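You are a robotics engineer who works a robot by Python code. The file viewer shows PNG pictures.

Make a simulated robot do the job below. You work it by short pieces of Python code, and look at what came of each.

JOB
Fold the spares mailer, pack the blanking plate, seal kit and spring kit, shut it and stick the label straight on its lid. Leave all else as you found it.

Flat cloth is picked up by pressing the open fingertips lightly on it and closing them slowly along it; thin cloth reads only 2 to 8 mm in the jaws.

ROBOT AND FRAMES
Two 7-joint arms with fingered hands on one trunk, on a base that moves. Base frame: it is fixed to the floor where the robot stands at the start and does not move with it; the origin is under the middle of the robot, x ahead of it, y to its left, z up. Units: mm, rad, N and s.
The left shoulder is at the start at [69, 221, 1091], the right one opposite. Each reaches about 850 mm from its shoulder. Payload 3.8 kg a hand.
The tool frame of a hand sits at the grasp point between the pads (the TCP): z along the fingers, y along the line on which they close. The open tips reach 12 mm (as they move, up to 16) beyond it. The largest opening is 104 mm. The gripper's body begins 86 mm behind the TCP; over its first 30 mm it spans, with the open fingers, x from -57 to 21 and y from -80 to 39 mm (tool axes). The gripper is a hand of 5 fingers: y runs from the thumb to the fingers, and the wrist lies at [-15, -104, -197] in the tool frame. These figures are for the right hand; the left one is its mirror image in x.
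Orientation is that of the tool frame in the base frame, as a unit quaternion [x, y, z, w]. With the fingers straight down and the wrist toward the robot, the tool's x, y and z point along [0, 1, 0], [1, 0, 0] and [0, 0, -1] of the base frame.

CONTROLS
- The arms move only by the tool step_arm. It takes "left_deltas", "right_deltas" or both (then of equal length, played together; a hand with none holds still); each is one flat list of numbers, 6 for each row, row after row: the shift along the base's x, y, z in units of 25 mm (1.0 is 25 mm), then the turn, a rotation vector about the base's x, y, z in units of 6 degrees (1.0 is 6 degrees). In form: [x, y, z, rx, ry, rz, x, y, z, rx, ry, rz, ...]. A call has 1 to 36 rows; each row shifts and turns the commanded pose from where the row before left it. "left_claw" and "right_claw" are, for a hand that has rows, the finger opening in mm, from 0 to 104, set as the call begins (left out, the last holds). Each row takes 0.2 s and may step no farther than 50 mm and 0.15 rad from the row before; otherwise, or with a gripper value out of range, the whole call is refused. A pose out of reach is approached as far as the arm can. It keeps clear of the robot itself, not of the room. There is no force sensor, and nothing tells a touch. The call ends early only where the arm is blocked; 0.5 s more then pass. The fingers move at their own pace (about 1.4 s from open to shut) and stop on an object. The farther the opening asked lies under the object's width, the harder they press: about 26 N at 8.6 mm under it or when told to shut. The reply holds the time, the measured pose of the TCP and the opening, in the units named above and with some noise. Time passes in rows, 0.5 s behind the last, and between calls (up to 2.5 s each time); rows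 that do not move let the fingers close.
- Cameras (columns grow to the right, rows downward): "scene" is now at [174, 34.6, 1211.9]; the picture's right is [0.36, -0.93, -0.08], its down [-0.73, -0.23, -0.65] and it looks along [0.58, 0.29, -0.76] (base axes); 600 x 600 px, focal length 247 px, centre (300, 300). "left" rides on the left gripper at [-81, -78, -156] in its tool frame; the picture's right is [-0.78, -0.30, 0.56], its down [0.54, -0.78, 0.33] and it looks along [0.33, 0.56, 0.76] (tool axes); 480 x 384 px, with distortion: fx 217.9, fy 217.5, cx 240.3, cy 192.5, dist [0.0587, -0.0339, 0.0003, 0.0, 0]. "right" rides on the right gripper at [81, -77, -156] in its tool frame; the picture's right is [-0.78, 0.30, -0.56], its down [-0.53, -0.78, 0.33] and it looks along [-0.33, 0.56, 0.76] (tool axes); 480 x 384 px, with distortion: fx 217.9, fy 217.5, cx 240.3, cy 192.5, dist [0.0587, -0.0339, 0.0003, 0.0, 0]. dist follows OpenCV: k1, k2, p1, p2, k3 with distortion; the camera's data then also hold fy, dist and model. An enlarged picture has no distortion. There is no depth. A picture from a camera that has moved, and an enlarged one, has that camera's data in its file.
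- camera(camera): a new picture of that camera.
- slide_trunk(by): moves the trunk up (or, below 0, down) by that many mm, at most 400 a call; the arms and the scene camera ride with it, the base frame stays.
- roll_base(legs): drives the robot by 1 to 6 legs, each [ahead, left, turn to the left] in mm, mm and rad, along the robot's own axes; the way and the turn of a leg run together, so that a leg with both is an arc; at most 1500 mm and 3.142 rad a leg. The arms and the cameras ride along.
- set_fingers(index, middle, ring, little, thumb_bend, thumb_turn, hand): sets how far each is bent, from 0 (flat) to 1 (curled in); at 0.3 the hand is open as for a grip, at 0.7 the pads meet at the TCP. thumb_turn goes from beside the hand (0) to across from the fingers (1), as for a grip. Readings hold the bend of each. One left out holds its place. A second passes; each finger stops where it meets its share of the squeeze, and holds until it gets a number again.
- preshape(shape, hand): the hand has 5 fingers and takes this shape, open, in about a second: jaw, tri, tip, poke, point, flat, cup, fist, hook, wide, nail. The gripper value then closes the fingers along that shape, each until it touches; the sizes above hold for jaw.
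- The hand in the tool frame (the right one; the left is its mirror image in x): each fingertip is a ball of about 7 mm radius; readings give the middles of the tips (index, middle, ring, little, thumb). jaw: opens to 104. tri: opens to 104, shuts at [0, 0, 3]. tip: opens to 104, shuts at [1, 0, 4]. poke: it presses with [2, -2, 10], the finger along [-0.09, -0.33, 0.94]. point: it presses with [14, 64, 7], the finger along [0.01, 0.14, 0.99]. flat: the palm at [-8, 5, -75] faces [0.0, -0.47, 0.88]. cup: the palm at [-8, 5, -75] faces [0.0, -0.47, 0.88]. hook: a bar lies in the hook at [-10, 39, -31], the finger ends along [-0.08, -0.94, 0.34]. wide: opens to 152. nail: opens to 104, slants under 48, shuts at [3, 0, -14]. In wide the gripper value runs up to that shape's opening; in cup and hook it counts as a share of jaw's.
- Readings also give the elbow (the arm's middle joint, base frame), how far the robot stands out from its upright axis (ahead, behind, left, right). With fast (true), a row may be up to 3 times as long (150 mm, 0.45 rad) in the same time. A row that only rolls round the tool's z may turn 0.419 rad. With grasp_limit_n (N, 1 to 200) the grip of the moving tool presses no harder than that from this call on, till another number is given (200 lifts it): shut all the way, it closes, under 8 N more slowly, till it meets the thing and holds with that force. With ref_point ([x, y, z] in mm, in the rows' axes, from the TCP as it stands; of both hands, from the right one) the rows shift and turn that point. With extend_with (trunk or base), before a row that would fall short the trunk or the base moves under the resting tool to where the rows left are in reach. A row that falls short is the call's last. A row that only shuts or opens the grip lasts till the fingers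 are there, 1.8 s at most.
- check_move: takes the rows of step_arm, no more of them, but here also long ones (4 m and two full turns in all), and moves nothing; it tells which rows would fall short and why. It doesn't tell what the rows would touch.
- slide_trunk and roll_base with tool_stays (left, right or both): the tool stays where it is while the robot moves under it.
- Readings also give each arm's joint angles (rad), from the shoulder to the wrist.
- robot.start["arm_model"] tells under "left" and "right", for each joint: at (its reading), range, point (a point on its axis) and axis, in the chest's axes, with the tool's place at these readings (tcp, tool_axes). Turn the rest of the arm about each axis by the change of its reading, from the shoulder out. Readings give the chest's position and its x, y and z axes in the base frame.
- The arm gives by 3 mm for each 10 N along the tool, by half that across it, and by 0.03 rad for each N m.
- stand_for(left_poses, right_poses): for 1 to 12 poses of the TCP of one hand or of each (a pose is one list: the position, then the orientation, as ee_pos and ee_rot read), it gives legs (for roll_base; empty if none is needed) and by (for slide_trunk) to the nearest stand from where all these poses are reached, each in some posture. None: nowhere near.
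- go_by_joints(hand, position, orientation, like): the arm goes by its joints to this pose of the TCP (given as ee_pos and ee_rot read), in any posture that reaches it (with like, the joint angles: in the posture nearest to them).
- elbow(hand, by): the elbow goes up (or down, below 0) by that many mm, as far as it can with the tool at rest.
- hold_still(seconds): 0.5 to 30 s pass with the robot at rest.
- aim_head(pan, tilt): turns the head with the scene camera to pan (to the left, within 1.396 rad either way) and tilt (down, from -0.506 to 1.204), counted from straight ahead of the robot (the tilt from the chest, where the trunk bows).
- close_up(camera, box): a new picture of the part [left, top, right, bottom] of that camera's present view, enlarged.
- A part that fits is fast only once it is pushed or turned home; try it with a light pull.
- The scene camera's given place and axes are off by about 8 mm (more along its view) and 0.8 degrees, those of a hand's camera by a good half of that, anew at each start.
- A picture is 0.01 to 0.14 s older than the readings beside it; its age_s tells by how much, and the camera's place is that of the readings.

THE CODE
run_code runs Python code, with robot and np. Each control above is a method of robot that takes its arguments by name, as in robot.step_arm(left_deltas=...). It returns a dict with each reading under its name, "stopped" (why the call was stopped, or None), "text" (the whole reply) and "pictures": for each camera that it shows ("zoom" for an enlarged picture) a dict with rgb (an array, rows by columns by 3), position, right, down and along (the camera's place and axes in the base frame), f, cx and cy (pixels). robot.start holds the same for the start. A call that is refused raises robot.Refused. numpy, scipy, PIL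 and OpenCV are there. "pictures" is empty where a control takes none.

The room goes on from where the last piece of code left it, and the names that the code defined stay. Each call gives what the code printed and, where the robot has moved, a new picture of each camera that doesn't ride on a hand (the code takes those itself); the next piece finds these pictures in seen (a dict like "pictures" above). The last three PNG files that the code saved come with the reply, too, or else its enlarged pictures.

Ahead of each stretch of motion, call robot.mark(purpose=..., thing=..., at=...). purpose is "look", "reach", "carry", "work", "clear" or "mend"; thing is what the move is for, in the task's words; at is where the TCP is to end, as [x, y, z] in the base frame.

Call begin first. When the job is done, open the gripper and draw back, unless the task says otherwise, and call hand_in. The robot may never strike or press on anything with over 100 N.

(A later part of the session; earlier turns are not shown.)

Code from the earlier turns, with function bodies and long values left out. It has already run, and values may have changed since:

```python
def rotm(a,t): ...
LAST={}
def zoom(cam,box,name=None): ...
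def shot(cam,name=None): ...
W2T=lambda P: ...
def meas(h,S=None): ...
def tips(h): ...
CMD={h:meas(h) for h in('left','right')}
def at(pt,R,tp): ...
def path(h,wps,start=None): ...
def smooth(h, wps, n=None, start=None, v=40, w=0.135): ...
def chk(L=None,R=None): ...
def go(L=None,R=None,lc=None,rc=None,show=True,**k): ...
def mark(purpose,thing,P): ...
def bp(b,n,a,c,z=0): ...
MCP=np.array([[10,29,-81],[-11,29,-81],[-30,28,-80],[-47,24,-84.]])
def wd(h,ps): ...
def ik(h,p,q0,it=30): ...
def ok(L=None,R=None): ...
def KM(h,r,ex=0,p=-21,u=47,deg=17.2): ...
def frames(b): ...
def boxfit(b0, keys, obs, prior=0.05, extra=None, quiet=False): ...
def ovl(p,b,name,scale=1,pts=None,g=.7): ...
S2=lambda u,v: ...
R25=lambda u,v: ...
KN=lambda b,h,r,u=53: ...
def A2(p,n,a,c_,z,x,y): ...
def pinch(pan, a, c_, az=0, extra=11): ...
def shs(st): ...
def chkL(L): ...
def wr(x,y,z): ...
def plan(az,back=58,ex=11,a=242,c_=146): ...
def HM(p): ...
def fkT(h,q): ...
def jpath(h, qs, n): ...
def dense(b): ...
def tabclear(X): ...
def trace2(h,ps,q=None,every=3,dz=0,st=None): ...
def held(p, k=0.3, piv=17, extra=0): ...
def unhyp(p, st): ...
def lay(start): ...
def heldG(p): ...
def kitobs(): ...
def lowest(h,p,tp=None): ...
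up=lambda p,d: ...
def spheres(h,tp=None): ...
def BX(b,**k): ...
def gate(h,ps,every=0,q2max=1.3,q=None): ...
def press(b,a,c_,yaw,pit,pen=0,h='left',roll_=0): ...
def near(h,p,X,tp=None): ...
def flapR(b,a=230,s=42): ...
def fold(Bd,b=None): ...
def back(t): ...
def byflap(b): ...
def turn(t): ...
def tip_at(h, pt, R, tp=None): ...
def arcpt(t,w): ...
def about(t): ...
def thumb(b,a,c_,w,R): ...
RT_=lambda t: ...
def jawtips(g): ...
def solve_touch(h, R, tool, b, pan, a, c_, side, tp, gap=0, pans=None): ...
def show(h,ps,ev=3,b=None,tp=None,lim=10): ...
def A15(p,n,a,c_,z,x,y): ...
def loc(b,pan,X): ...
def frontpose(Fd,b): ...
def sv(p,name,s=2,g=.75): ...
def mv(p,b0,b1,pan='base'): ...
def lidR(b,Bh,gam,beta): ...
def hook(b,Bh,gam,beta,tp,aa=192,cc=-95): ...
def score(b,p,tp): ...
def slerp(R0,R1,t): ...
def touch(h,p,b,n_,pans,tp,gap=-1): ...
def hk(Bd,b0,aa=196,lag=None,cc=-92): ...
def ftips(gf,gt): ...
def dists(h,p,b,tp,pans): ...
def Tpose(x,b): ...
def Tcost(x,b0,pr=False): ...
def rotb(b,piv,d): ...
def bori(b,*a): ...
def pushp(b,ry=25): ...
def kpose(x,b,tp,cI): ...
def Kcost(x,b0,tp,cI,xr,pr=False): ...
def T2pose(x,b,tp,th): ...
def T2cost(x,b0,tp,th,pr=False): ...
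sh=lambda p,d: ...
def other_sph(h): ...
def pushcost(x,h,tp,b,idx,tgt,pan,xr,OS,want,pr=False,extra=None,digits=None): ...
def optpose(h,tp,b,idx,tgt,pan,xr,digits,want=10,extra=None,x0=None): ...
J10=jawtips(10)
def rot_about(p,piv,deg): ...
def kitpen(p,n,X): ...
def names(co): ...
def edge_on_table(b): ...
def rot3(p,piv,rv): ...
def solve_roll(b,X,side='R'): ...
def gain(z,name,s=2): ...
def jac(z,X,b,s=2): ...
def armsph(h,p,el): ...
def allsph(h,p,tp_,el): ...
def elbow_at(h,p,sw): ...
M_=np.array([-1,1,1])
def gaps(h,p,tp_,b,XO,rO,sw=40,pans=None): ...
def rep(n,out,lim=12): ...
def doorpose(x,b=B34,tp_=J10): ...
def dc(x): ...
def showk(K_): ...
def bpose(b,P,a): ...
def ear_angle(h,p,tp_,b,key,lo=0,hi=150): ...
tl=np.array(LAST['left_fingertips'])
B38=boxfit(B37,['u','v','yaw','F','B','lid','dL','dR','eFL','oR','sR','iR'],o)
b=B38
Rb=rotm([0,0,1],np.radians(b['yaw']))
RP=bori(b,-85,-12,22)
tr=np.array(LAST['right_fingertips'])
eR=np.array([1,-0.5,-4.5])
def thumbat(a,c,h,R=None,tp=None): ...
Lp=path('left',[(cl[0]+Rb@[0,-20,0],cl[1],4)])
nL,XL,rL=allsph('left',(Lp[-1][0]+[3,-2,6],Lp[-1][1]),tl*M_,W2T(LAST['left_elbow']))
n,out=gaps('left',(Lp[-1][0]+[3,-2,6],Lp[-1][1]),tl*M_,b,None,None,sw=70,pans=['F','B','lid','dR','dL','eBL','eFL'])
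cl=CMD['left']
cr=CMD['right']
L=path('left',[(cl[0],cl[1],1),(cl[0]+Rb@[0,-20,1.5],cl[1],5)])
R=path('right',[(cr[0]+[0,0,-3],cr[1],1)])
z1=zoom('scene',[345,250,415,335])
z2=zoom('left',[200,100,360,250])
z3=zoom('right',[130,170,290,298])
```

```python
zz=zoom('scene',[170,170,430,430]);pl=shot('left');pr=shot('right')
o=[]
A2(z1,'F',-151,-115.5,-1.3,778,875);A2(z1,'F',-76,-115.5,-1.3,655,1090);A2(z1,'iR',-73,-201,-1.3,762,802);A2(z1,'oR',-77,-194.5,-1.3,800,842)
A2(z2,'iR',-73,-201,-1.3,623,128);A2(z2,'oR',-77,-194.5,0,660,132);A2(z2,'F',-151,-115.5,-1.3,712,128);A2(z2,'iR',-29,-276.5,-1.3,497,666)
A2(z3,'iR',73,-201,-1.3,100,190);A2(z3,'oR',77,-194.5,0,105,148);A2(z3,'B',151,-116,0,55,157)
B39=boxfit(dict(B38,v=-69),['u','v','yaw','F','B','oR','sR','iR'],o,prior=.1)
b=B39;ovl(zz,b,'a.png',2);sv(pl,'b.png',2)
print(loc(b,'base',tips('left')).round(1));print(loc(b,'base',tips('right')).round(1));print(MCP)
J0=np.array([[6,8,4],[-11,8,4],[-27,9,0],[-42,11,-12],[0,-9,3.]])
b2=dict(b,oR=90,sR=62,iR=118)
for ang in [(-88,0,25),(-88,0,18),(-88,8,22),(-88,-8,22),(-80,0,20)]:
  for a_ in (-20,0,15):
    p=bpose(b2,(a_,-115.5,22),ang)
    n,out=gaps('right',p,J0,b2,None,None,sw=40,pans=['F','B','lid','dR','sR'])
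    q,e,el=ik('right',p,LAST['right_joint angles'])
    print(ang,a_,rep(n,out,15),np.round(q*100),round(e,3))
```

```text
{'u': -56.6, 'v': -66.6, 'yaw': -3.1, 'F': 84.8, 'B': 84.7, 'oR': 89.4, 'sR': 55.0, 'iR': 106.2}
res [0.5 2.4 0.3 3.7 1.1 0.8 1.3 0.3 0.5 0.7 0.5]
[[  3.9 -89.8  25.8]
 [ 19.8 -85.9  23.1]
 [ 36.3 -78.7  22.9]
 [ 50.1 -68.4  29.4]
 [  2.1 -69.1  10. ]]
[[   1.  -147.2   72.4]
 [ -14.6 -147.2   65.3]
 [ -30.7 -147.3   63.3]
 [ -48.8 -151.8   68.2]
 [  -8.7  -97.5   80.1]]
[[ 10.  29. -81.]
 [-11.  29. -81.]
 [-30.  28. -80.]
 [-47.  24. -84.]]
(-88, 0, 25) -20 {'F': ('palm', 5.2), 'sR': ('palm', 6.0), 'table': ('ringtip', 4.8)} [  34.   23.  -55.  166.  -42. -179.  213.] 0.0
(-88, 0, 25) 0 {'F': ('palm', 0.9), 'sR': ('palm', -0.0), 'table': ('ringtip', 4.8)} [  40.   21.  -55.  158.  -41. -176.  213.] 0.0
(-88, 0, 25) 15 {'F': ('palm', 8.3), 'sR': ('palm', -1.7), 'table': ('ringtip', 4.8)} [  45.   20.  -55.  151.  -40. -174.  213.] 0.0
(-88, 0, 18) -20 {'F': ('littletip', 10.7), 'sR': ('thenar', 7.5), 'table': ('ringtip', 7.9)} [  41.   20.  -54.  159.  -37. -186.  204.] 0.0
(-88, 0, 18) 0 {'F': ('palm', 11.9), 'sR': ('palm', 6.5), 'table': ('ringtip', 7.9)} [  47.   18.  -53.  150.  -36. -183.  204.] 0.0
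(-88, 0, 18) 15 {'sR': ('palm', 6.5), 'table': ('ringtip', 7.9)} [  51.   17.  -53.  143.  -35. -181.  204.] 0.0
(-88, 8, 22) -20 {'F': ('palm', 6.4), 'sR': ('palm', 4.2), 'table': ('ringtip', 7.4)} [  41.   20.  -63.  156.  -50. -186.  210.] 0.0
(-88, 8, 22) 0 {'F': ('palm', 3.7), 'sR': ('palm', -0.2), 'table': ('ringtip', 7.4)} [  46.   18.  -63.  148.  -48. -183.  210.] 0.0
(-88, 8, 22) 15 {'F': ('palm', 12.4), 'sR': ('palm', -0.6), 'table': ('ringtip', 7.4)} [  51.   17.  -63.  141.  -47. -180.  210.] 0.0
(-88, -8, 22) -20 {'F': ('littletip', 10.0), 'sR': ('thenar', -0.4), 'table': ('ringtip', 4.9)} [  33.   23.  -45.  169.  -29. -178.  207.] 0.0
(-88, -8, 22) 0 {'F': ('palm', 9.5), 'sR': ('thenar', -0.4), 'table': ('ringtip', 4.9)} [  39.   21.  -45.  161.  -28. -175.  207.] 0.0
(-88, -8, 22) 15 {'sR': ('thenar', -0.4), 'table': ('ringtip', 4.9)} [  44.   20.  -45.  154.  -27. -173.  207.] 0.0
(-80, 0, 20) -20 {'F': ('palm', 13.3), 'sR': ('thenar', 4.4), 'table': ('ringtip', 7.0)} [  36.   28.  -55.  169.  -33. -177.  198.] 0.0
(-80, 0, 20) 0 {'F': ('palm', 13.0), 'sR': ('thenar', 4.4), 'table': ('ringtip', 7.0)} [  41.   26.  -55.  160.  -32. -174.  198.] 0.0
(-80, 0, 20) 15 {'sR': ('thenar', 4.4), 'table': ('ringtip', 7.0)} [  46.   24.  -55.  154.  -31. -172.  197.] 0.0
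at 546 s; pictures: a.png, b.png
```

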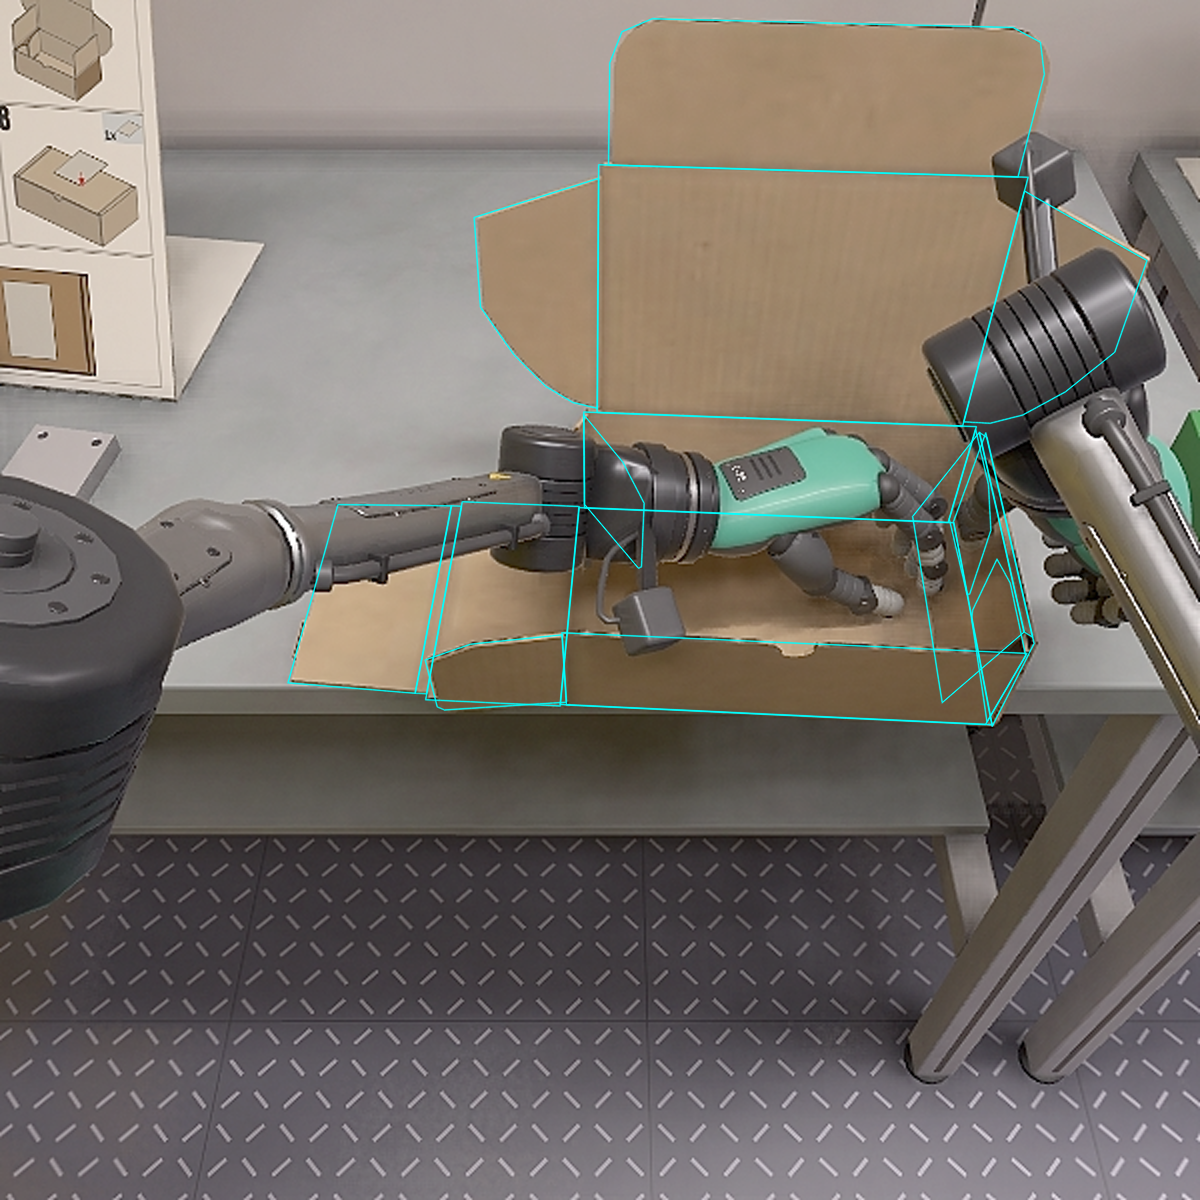

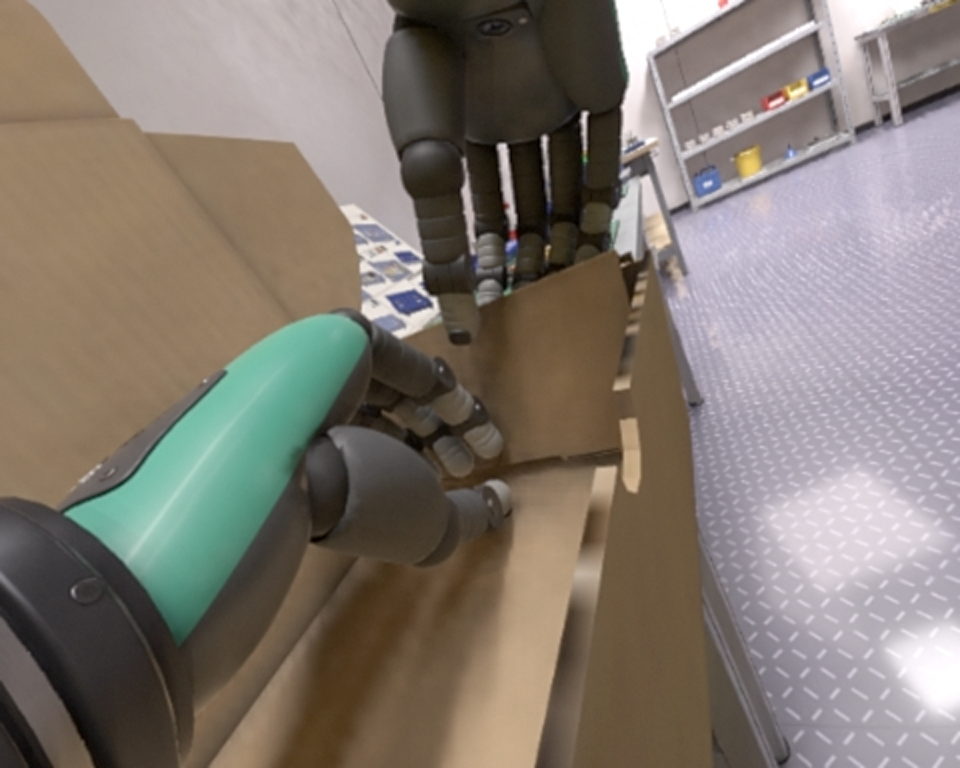

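```python
b=B39;Rb=rotm([0,0,1],np.radians(b['yaw']));eR=np.array([2,-0.7,-4.4]);eL=np.array([3,-2.7,3.6])
J24=jawtips(24);RN=bori(b,-88,3,28)
def fingat(a,c,h,R=None,tp=J24[1]*[0,1,1]):
    R=RN if R is None else R;p=at(bp(b,'base',a,c,h),R,tp);return (p[0]-eR,R)
R=smooth('right',[fingat(6,-133,80,slerp(CMD['right'][1],RN,.6)),fingat(14,-129.5,64),fingat(14,-129,31)],n=8,v=14)
cl=CMD['left'];ml=meas('left')
L=path('left',[(cl[0]+Rb@[0,4,7],cl[1],1),(cl[0]+Rb@[0,24,10],cl[1],2),(cl[0]+Rb@[0,62,26],cl[1],5)])
print(len(R),len(L))
for p,q in zip(L,R):
    pL_=(p[0]+eL,p[1]);pR_=(q[0]+eR,q[1])
    nL,XL,rL=allsph('left',pL_,J10,elbow_at('left',pL_,70))
    n,out=gaps('right',pR_,J24,b,XL,rL,sw=40,pans=['F','B','lid','dR','iR','sR','oR'])
    n2,out2=gaps('left',pL_,J10,b,None,None,sw=70,pans=['F','B','lid','dL','eBL','eFL'])
    print(loc(b,'base',J24[4]@pR_[1].T+pR_[0]).round(0),loc(b,'base',(J10*M_)[0]@pL_[1].T+pL_[0]).round(0),rep(n,out,12),rep(n2,out2,8))
gate('right',R);gate('left',L)
```

```text
8 8
[[ -2. -98.  84.]] [[  2. -86.  28.]] {'iR': ('thumbtip', 8.5), 'sR': ('middletip', 8.2), 'oR': ('middletip', 8.1), 'other': ('thumbtip', 7.0)} {'eBL': ('wrist', 4.7), 'table': ('thumbtip', 7.0)}
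[[  3. -94.  83.]] [[  2. -76.  30.]] {'iR': ('indextip', 10.1), 'sR': ('middletip', 5.0), 'oR': ('middletip', 5.0), 'other': ('thumbtip', 9.8)} {'eBL': ('palm', 1.7)}
[[  8. -92.  77.]] [[  2. -66.  31.]] {'iR': ('indextip', 7.6), 'sR': ('indextip', 2.8), 'oR': ('indextip', 2.8)} {'eBL': ('palm', 0.6)}
[[ 12. -91.  66.]] [[  2. -58.  35.]] {'iR': ('indextip', 8.7), 'sR': ('indextip', 2.8), 'oR': ('indextip', 1.0), 'other': ('thumb', 11.7)} {'eBL': ('palm', 3.7)}
[[ 12. -90.  57.]] [[  2. -51.  38.]] {'iR': ('thumbtip', 6.7), 'sR': ('index', 8.6), 'oR': ('indextip', 0.8)} {'eBL': ('palm', 6.7)}
[[ 12. -90.  48.]] [[  2. -43.  41.]] {'iR': ('thumbtip', 4.0), 'oR': ('indextip', 0.7)} {}
[[ 12. -90.  39.]] [[  2. -35.  44.]] {'iR': ('thumbtip', 1.1), 'sR': ('palm', 9.5), 'oR': ('indextip', 0.7)} {}
[[ 12. -90.  30.]] [[  2. -28.  47.]] {'F': ('palm', 8.1), 'iR': ('thumbtip', -1.9), 'sR': ('palm', 1.7), 'oR': ('indextip', 0.8)} {}
right end q [  44.   21.  -60.  157.  -45. -177.  216.] bad []
left end q [ 127.   19. -201.   84.   38.   71.  118.] bad []
at 546 s; pictures: none, as the robot has not moved
```

```python
mark('mend','right side wall of the mailer (pinch it again, palm over its top)',R[-1][0])
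ok(L,R);go(L,R,rc=24)
print(loc(b,'base',tips('right')).round(1),np.array(LAST['right_fingertips'])[4])
zz=zoom('scene',[170,170,430,430]);pl=shot('left');pr=shot('right')
ovl(zz,b,'a.png',2);z2=zoom('left',[220,100,380,250]);gain(z2,'b.png');sv(pr,'c.png',2)
```

```text
check 8 rows: every row is in reach
left fingertips at the last pose, as now bent (base frame): [[641.0, -144.0, 898.0], [655.0, -135.0, 895.0], [669.0, -125.0, 895.0], [680.0, -110.0, 902.0], [633.0, -125.0, 883.0]]
right fingertips at the last pose, as now bent (base frame): [[688.0, -242.0, 886.0], [674.0, -247.0, 878.0], [658.0, -252.0, 873.0], [641.0, -259.0, 877.0], [667.0, -195.0, 879.0]]
t 547.8 stopped None
  left [-57.  -81.8  43.8] [-68.2  37.3 -14.9] err [-0.1 -2.7  3.9] grip 10.3 elbow [-297.  285.  299.] q [ 123   21 -191   84   25   70  123]
  right [ -50.2 -175.4   42.1] [-91.6   3.8  28.8] err [2.9 0.9 2.7] grip 29.6 elbow [-430. -232.  160.] q [  44   20  -60  155  -48 -177  216]
[[  20.1 -129.    41.6]
 [   5.5 -129.8   33.5]
 [ -10.9 -129.7   29.5]
 [ -30.7 -129.3   31.9]
 [  15.6  -84.1   38.1]] [  3.1 -24.2   2.7]
at 548 s; pictures: scene, a.png, b.png, c.png
```

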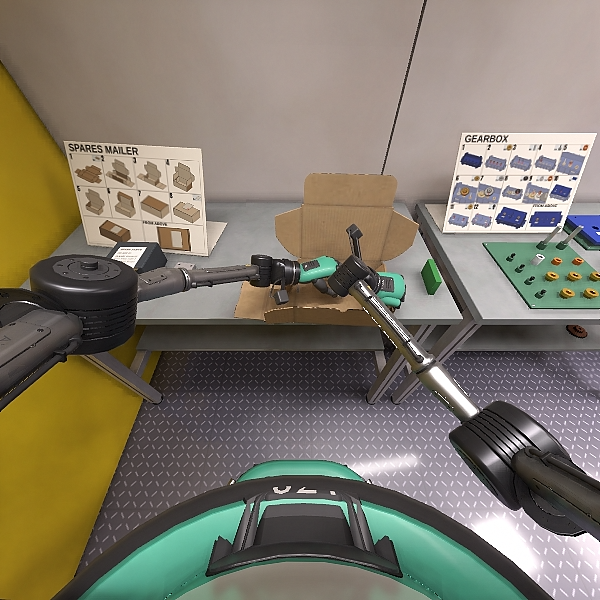

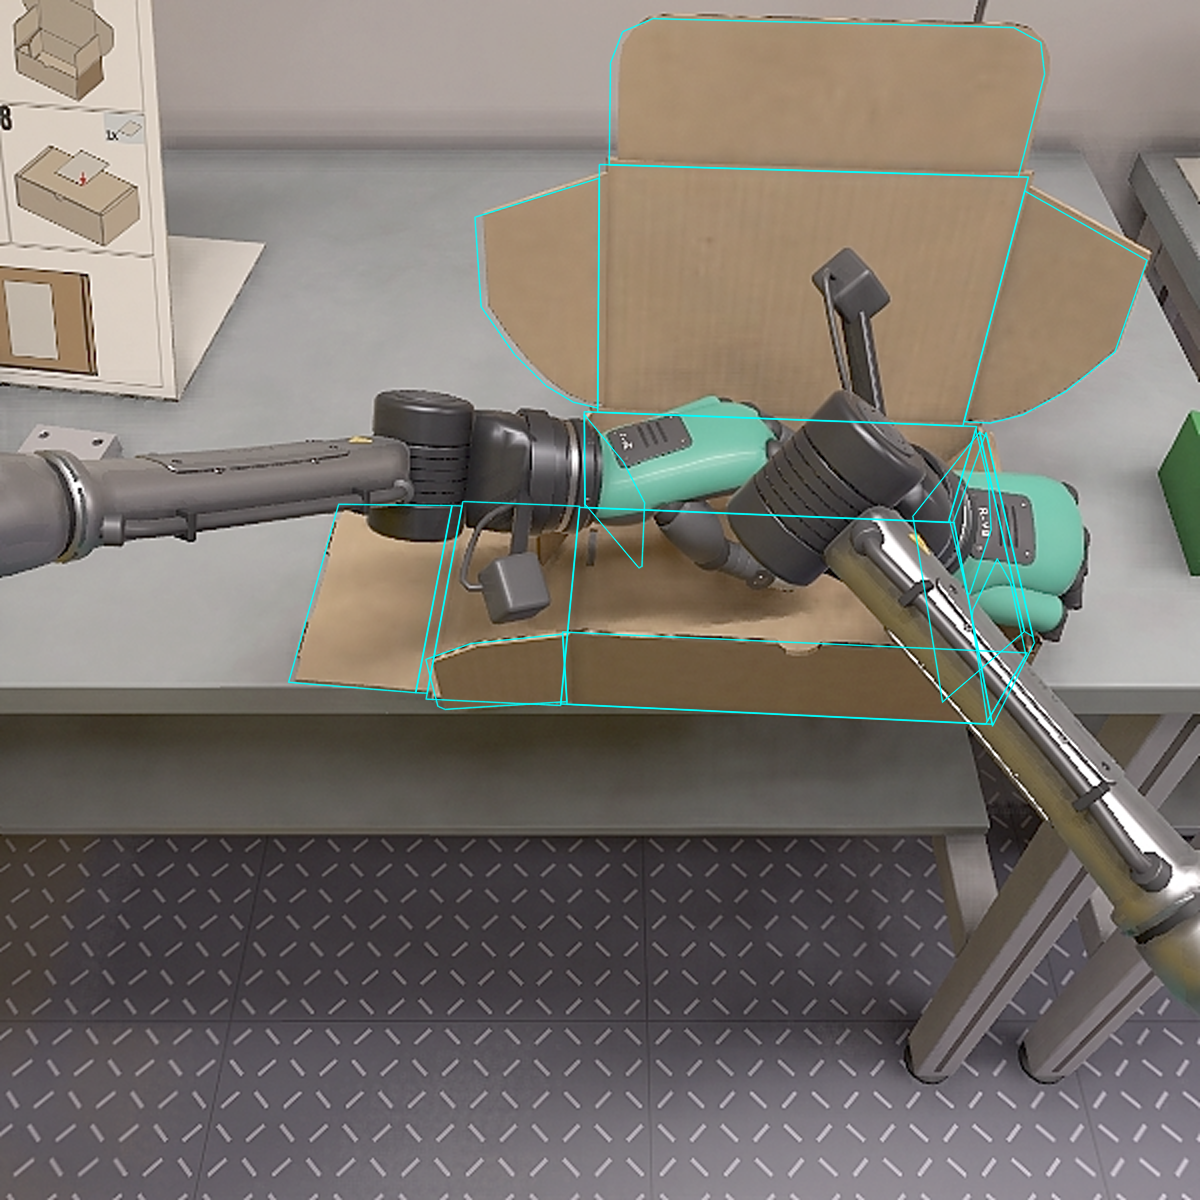

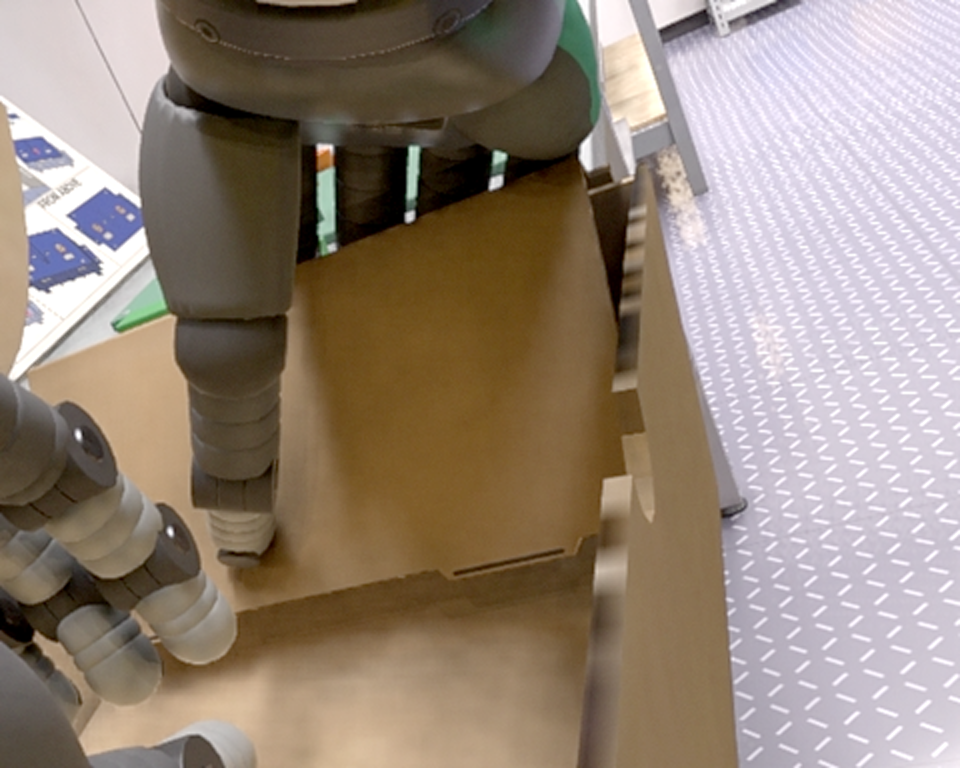

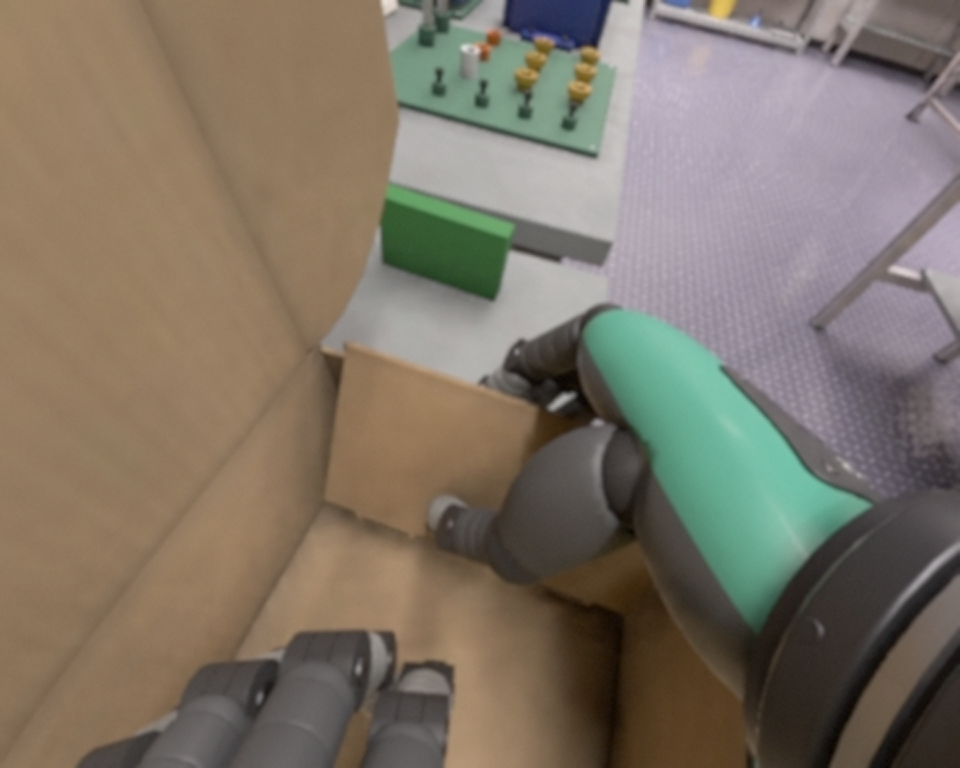

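```python
b=dict(B39,v=-69,u=-55);tr=np.array(LAST['right_fingertips'])
RN=bori(b,-87,2,14)
pT=fingat(3,-128,20,RN,tr[1]*[0,1,1])
n,out=gaps('right',(pT[0]+eR,RN),tr,b,None,None,sw=40,pans=['F','B','lid','dR','sR']);print(rep(n,out,15))
print(loc(b,'base',tr@RN.T+pT[0]+eR).round(1))
R=path('right',[(pT[0]+[0,0,-5],RN,6)]);gate('right',R);ok(None,R)
mark('work','right inner wall of the mailer (press out against the ears)',pT[0])
go(None,R)
print(loc(b,'base',tips('right')).round(1),np.array(LAST['right_fingertips'])[4])
zz=zoom('scene',[170,170,430,430]);pl=shot('left');pr=shot('right')
ovl(zz,b,'a.png',2);z2=zoom('left',[220,100,380,250]);gain(z2,'b.png');sv(pr,'c.png',2)
```

```text
{'sR': ('palm', 7.3), 'table': ('middletip', 11.7)}
[[   9.  -127.7   21.6]
 [  -7.2 -128.6   17.5]
 [ -24.1 -128.7   17.8]
 [ -42.6 -128.6   25.2]
 [   3.4  -82.9   20.3]]
right end q [  52.   14.  -55.  143.  -37. -187.  198.] bad []
check 6 rows: every row is in reach
right fingertips at the last pose, as now bent (base frame): [[678.0, -240.0, 868.0], [663.0, -245.0, 863.0], [647.0, -249.0, 863.0], [629.0, -254.0, 871.0], [661.0, -198.0, 865.0]]
t 549.4 stopped None
  left [-55.4 -81.2  43.4] [-68.2  37.3 -14.9] err [ 1.5 -2.1  3.5] grip 10.3 elbow [-297.  285.  299.] q [ 123   20 -191   84   25   70  123]
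  right [ -54.1 -172.8   37.5] [-90.1   2.8  16.7] err [ 7.8  2.6 13.5] grip 29.8 elbow [-412. -220.  170.] q [  52   15  -56  145  -39 -187  200]
[[  16.1 -125.3   35.2]
 [  -1.3 -125.1   30.3]
 [ -19.1 -126.1   27.7]
 [ -36.2 -126.2   36.5]
 [  14.8  -82.9   35.2]] [  9.  -20.2   2.5]
at 549 s; pictures: scene, a.png, b.png, c.png
```

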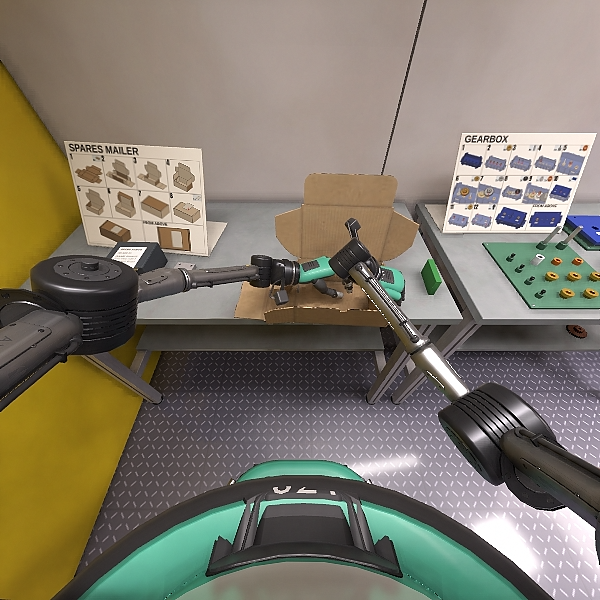

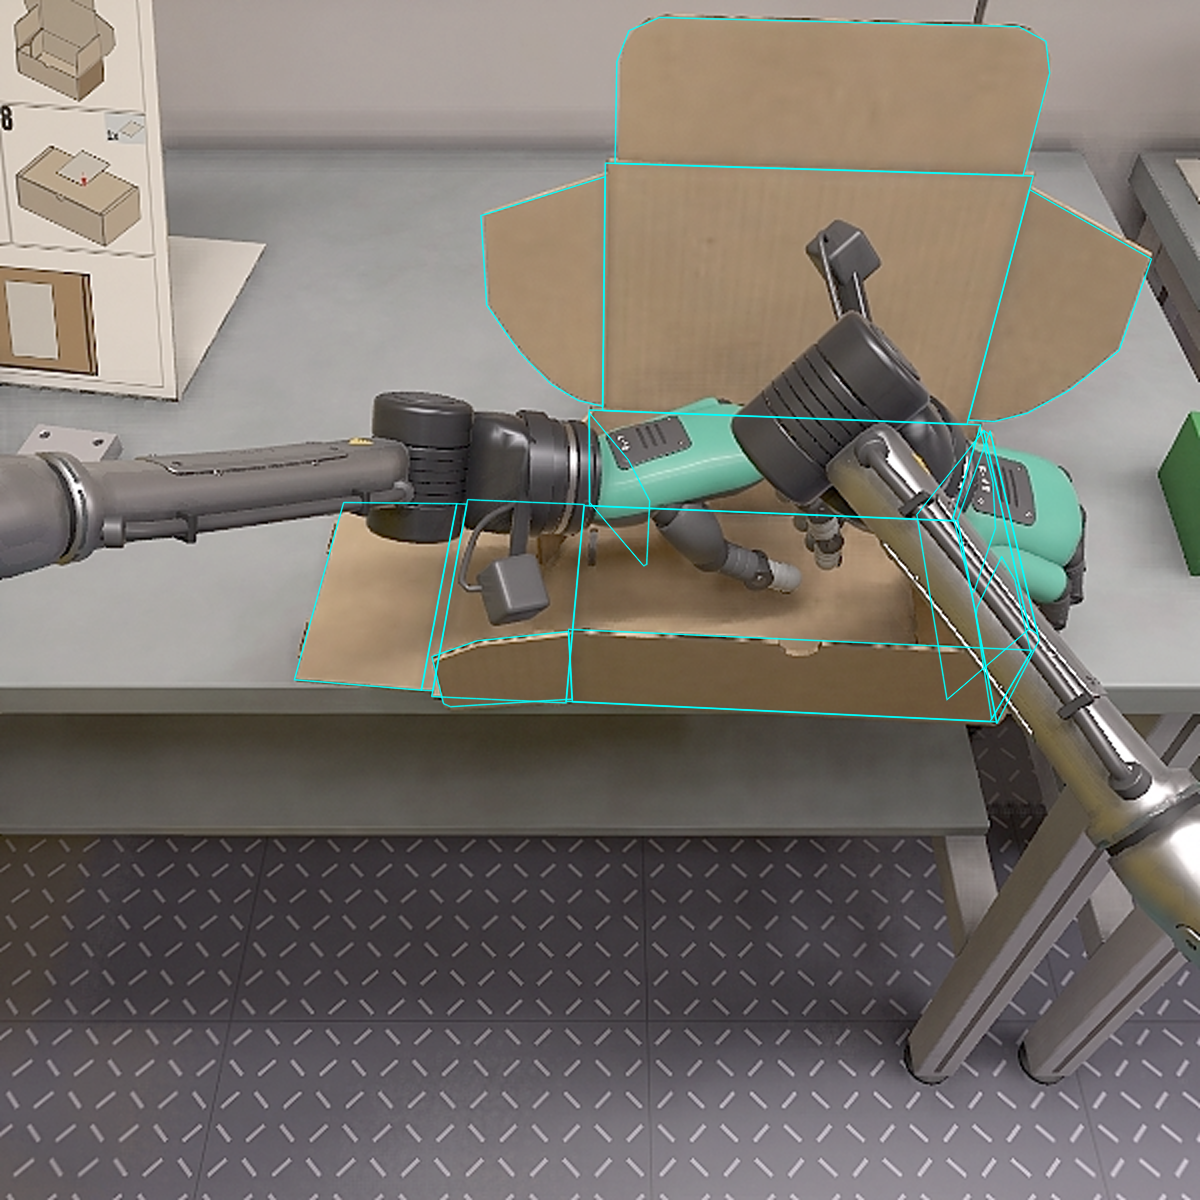

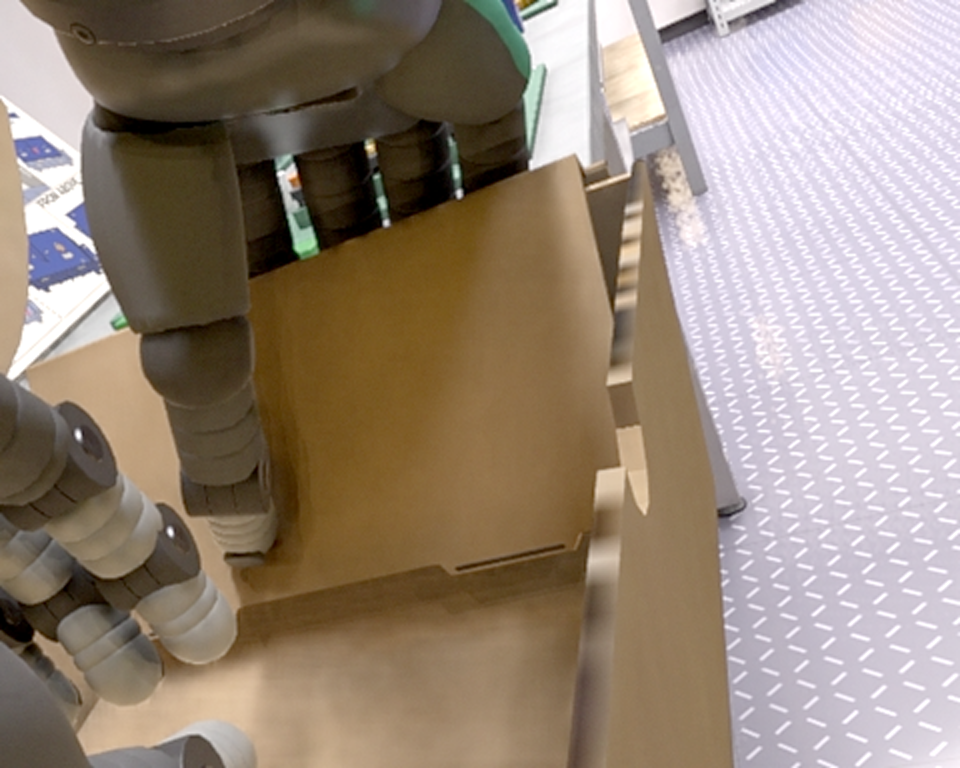

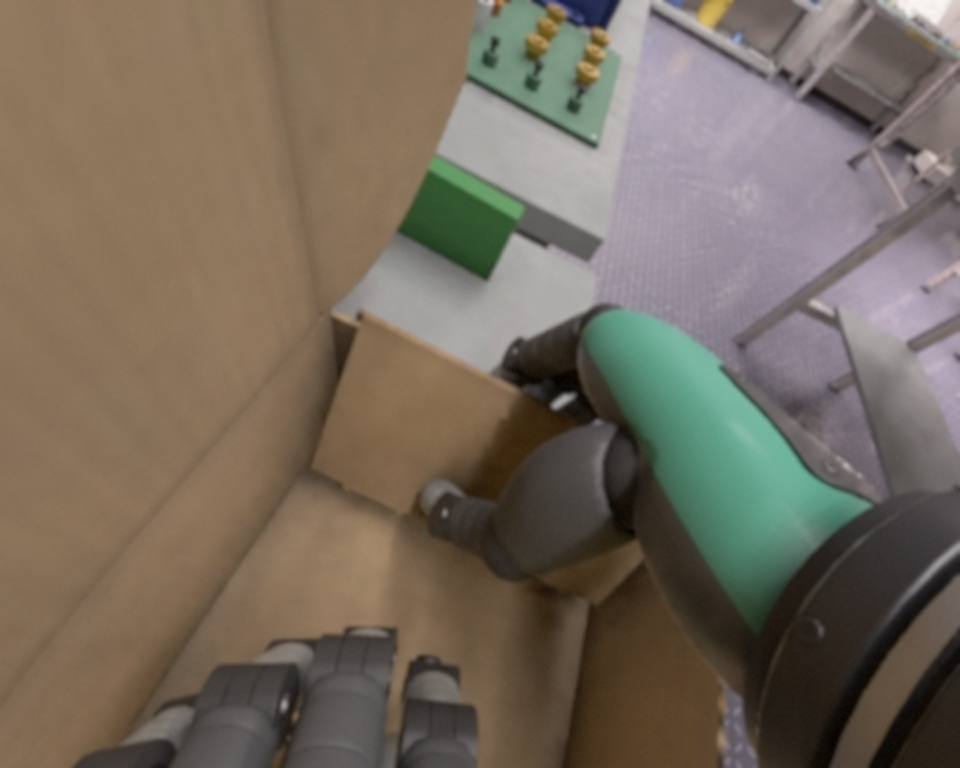

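```python
m=meas('right');RN=bori(b,-87,2,16)
tgt=(m[0]-eR+Rb@[-2,-10,-12],RN)
R=path('right',[(m[0]-eR+Rb@[-2,-5,-9],RN,1),(*tgt,2),(*tgt,3)]);ok(None,R)
go(None,R,rc=0)
print(loc(b,'base',tips('right')).round(1),np.array(LAST['right_fingertips']))
zz=zoom('scene',[170,170,430,430]);pl=shot('left');pr=shot('right')
ovl(zz,b,'a.png',2);z2=zoom('left',[220,100,380,250]);gain(z2,'b.png');sv(pr,'c.png',2)
```

```text
check 6 rows: every row is in reach
right fingertips at the last pose, as now bent (base frame): [[685.0, -246.0, 874.0], [668.0, -250.0, 869.0], [652.0, -256.0, 867.0], [635.0, -260.0, 876.0], [673.0, -205.0, 874.0]]
t 550.7 stopped None
  left [-56.  -81.8  43.2] [-68.2  37.4 -15. ] err [ 0.9 -2.6  3.3] grip 10.3 elbow [-297.  285.  299.] q [ 123   21 -191   84   25   70  123]
  right [ -55.3 -177.1   37.9] [-90.4   2.9  17.7] err [3.4 4.8 8. ] grip 26.0 elbow [-412. -221.  173.] q [  52   16  -56  146  -39 -186  201]
[[  13.7 -129.    35.1]
 [  -3.  -128.8   29.6]
 [ -18.7 -129.5   28.5]
 [ -37.1 -128.7   36.5]
 [  14.   -87.4   35.7]] [[  6.   21.3   4.4]
 [-11.5  20.    4.5]
 [-26.9  19.9   0.8]
 [-41.9  18.6 -12.5]
 [  9.  -20.2   2.5]]
at 551 s; pictures: scene, a.png, b.png, c.png
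```

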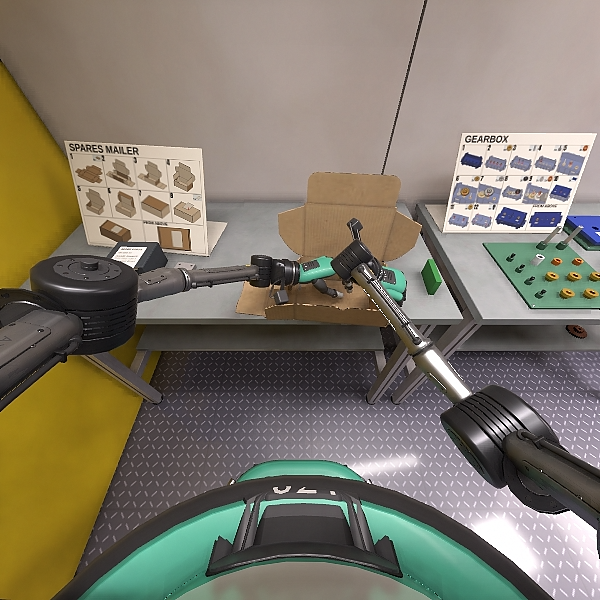

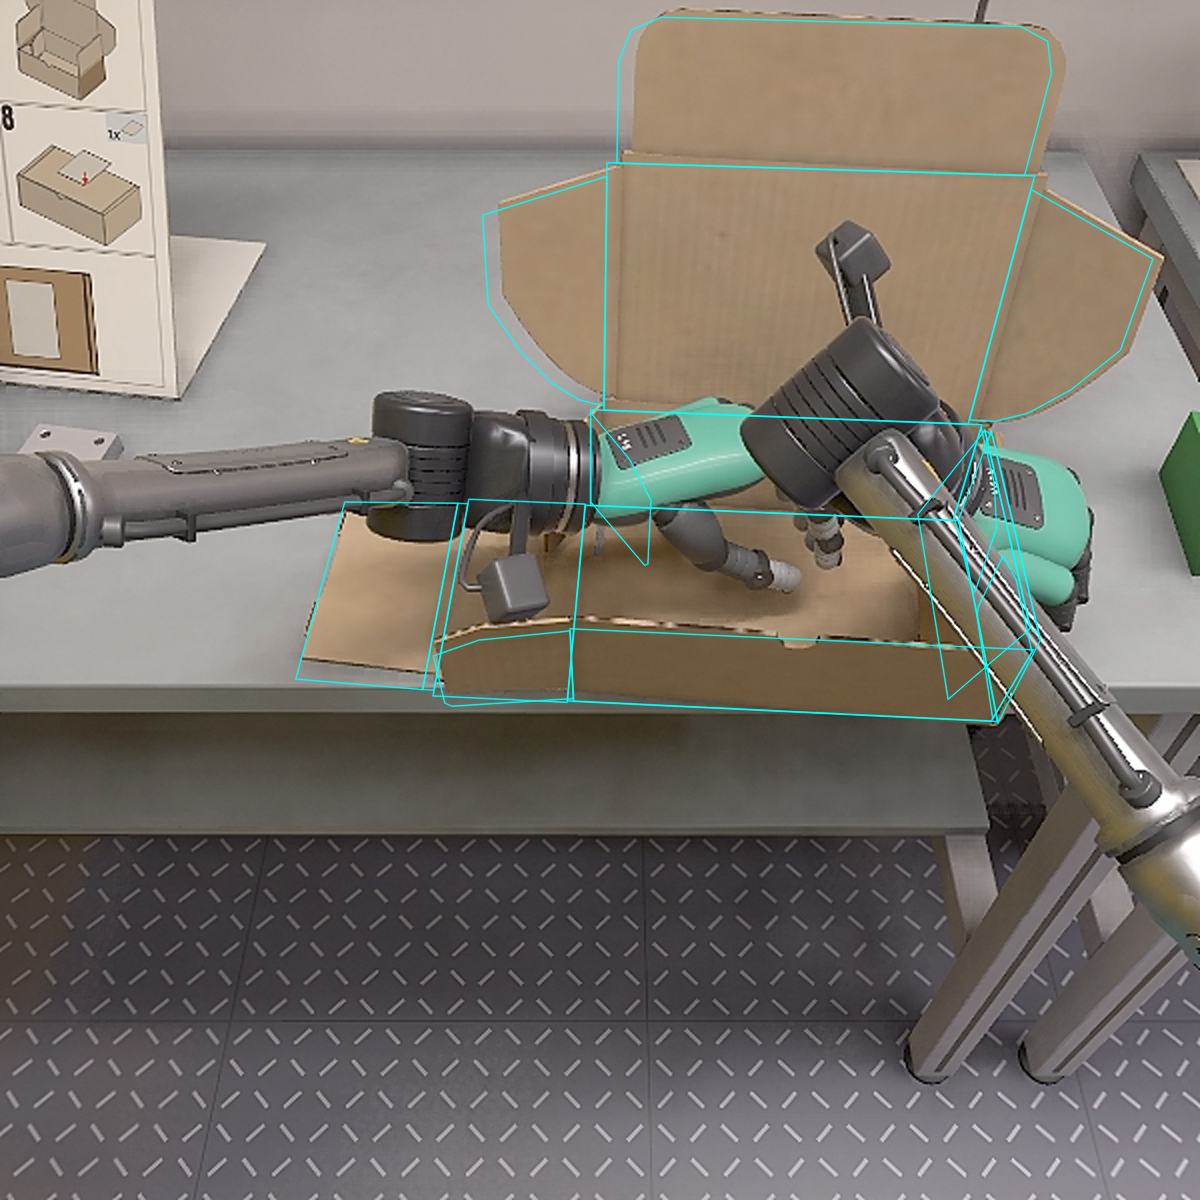

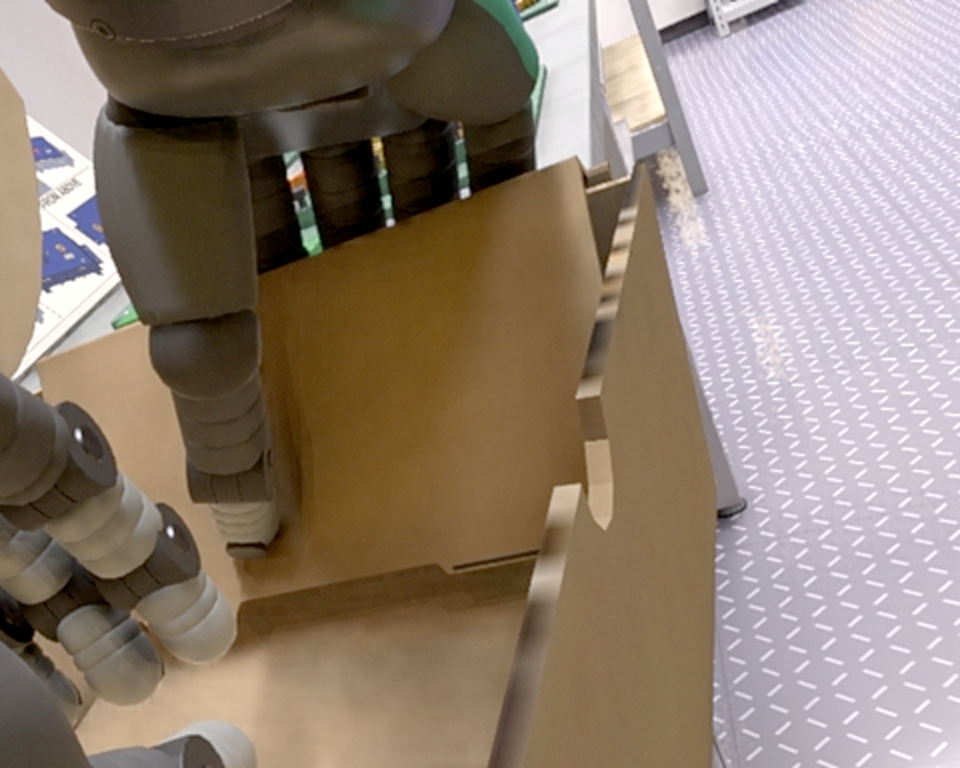

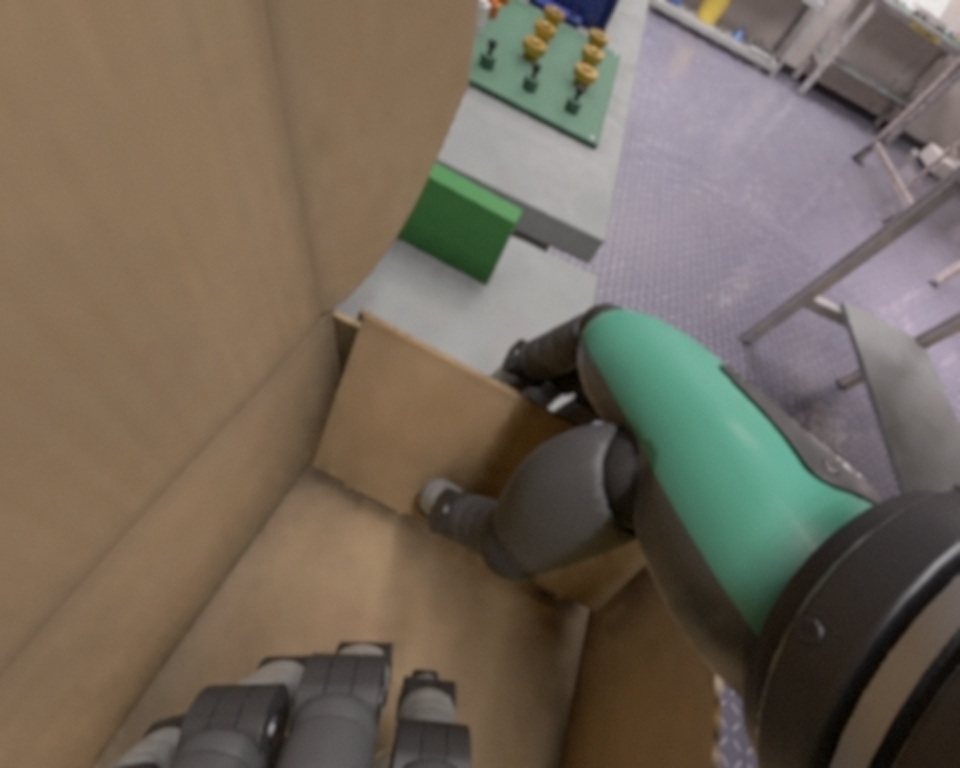

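```python
z2=zoom('left',[255,195,335,259]);gain(z2,'a.png');z4=zoom('left',[290,110,370,174]);gain(z4,'b.png');z3=zoom('right',[135,140,255,260]);gain(z3,'c.png')
```

```text
at 551 s; pictures: a.png, b.png, c.png
```

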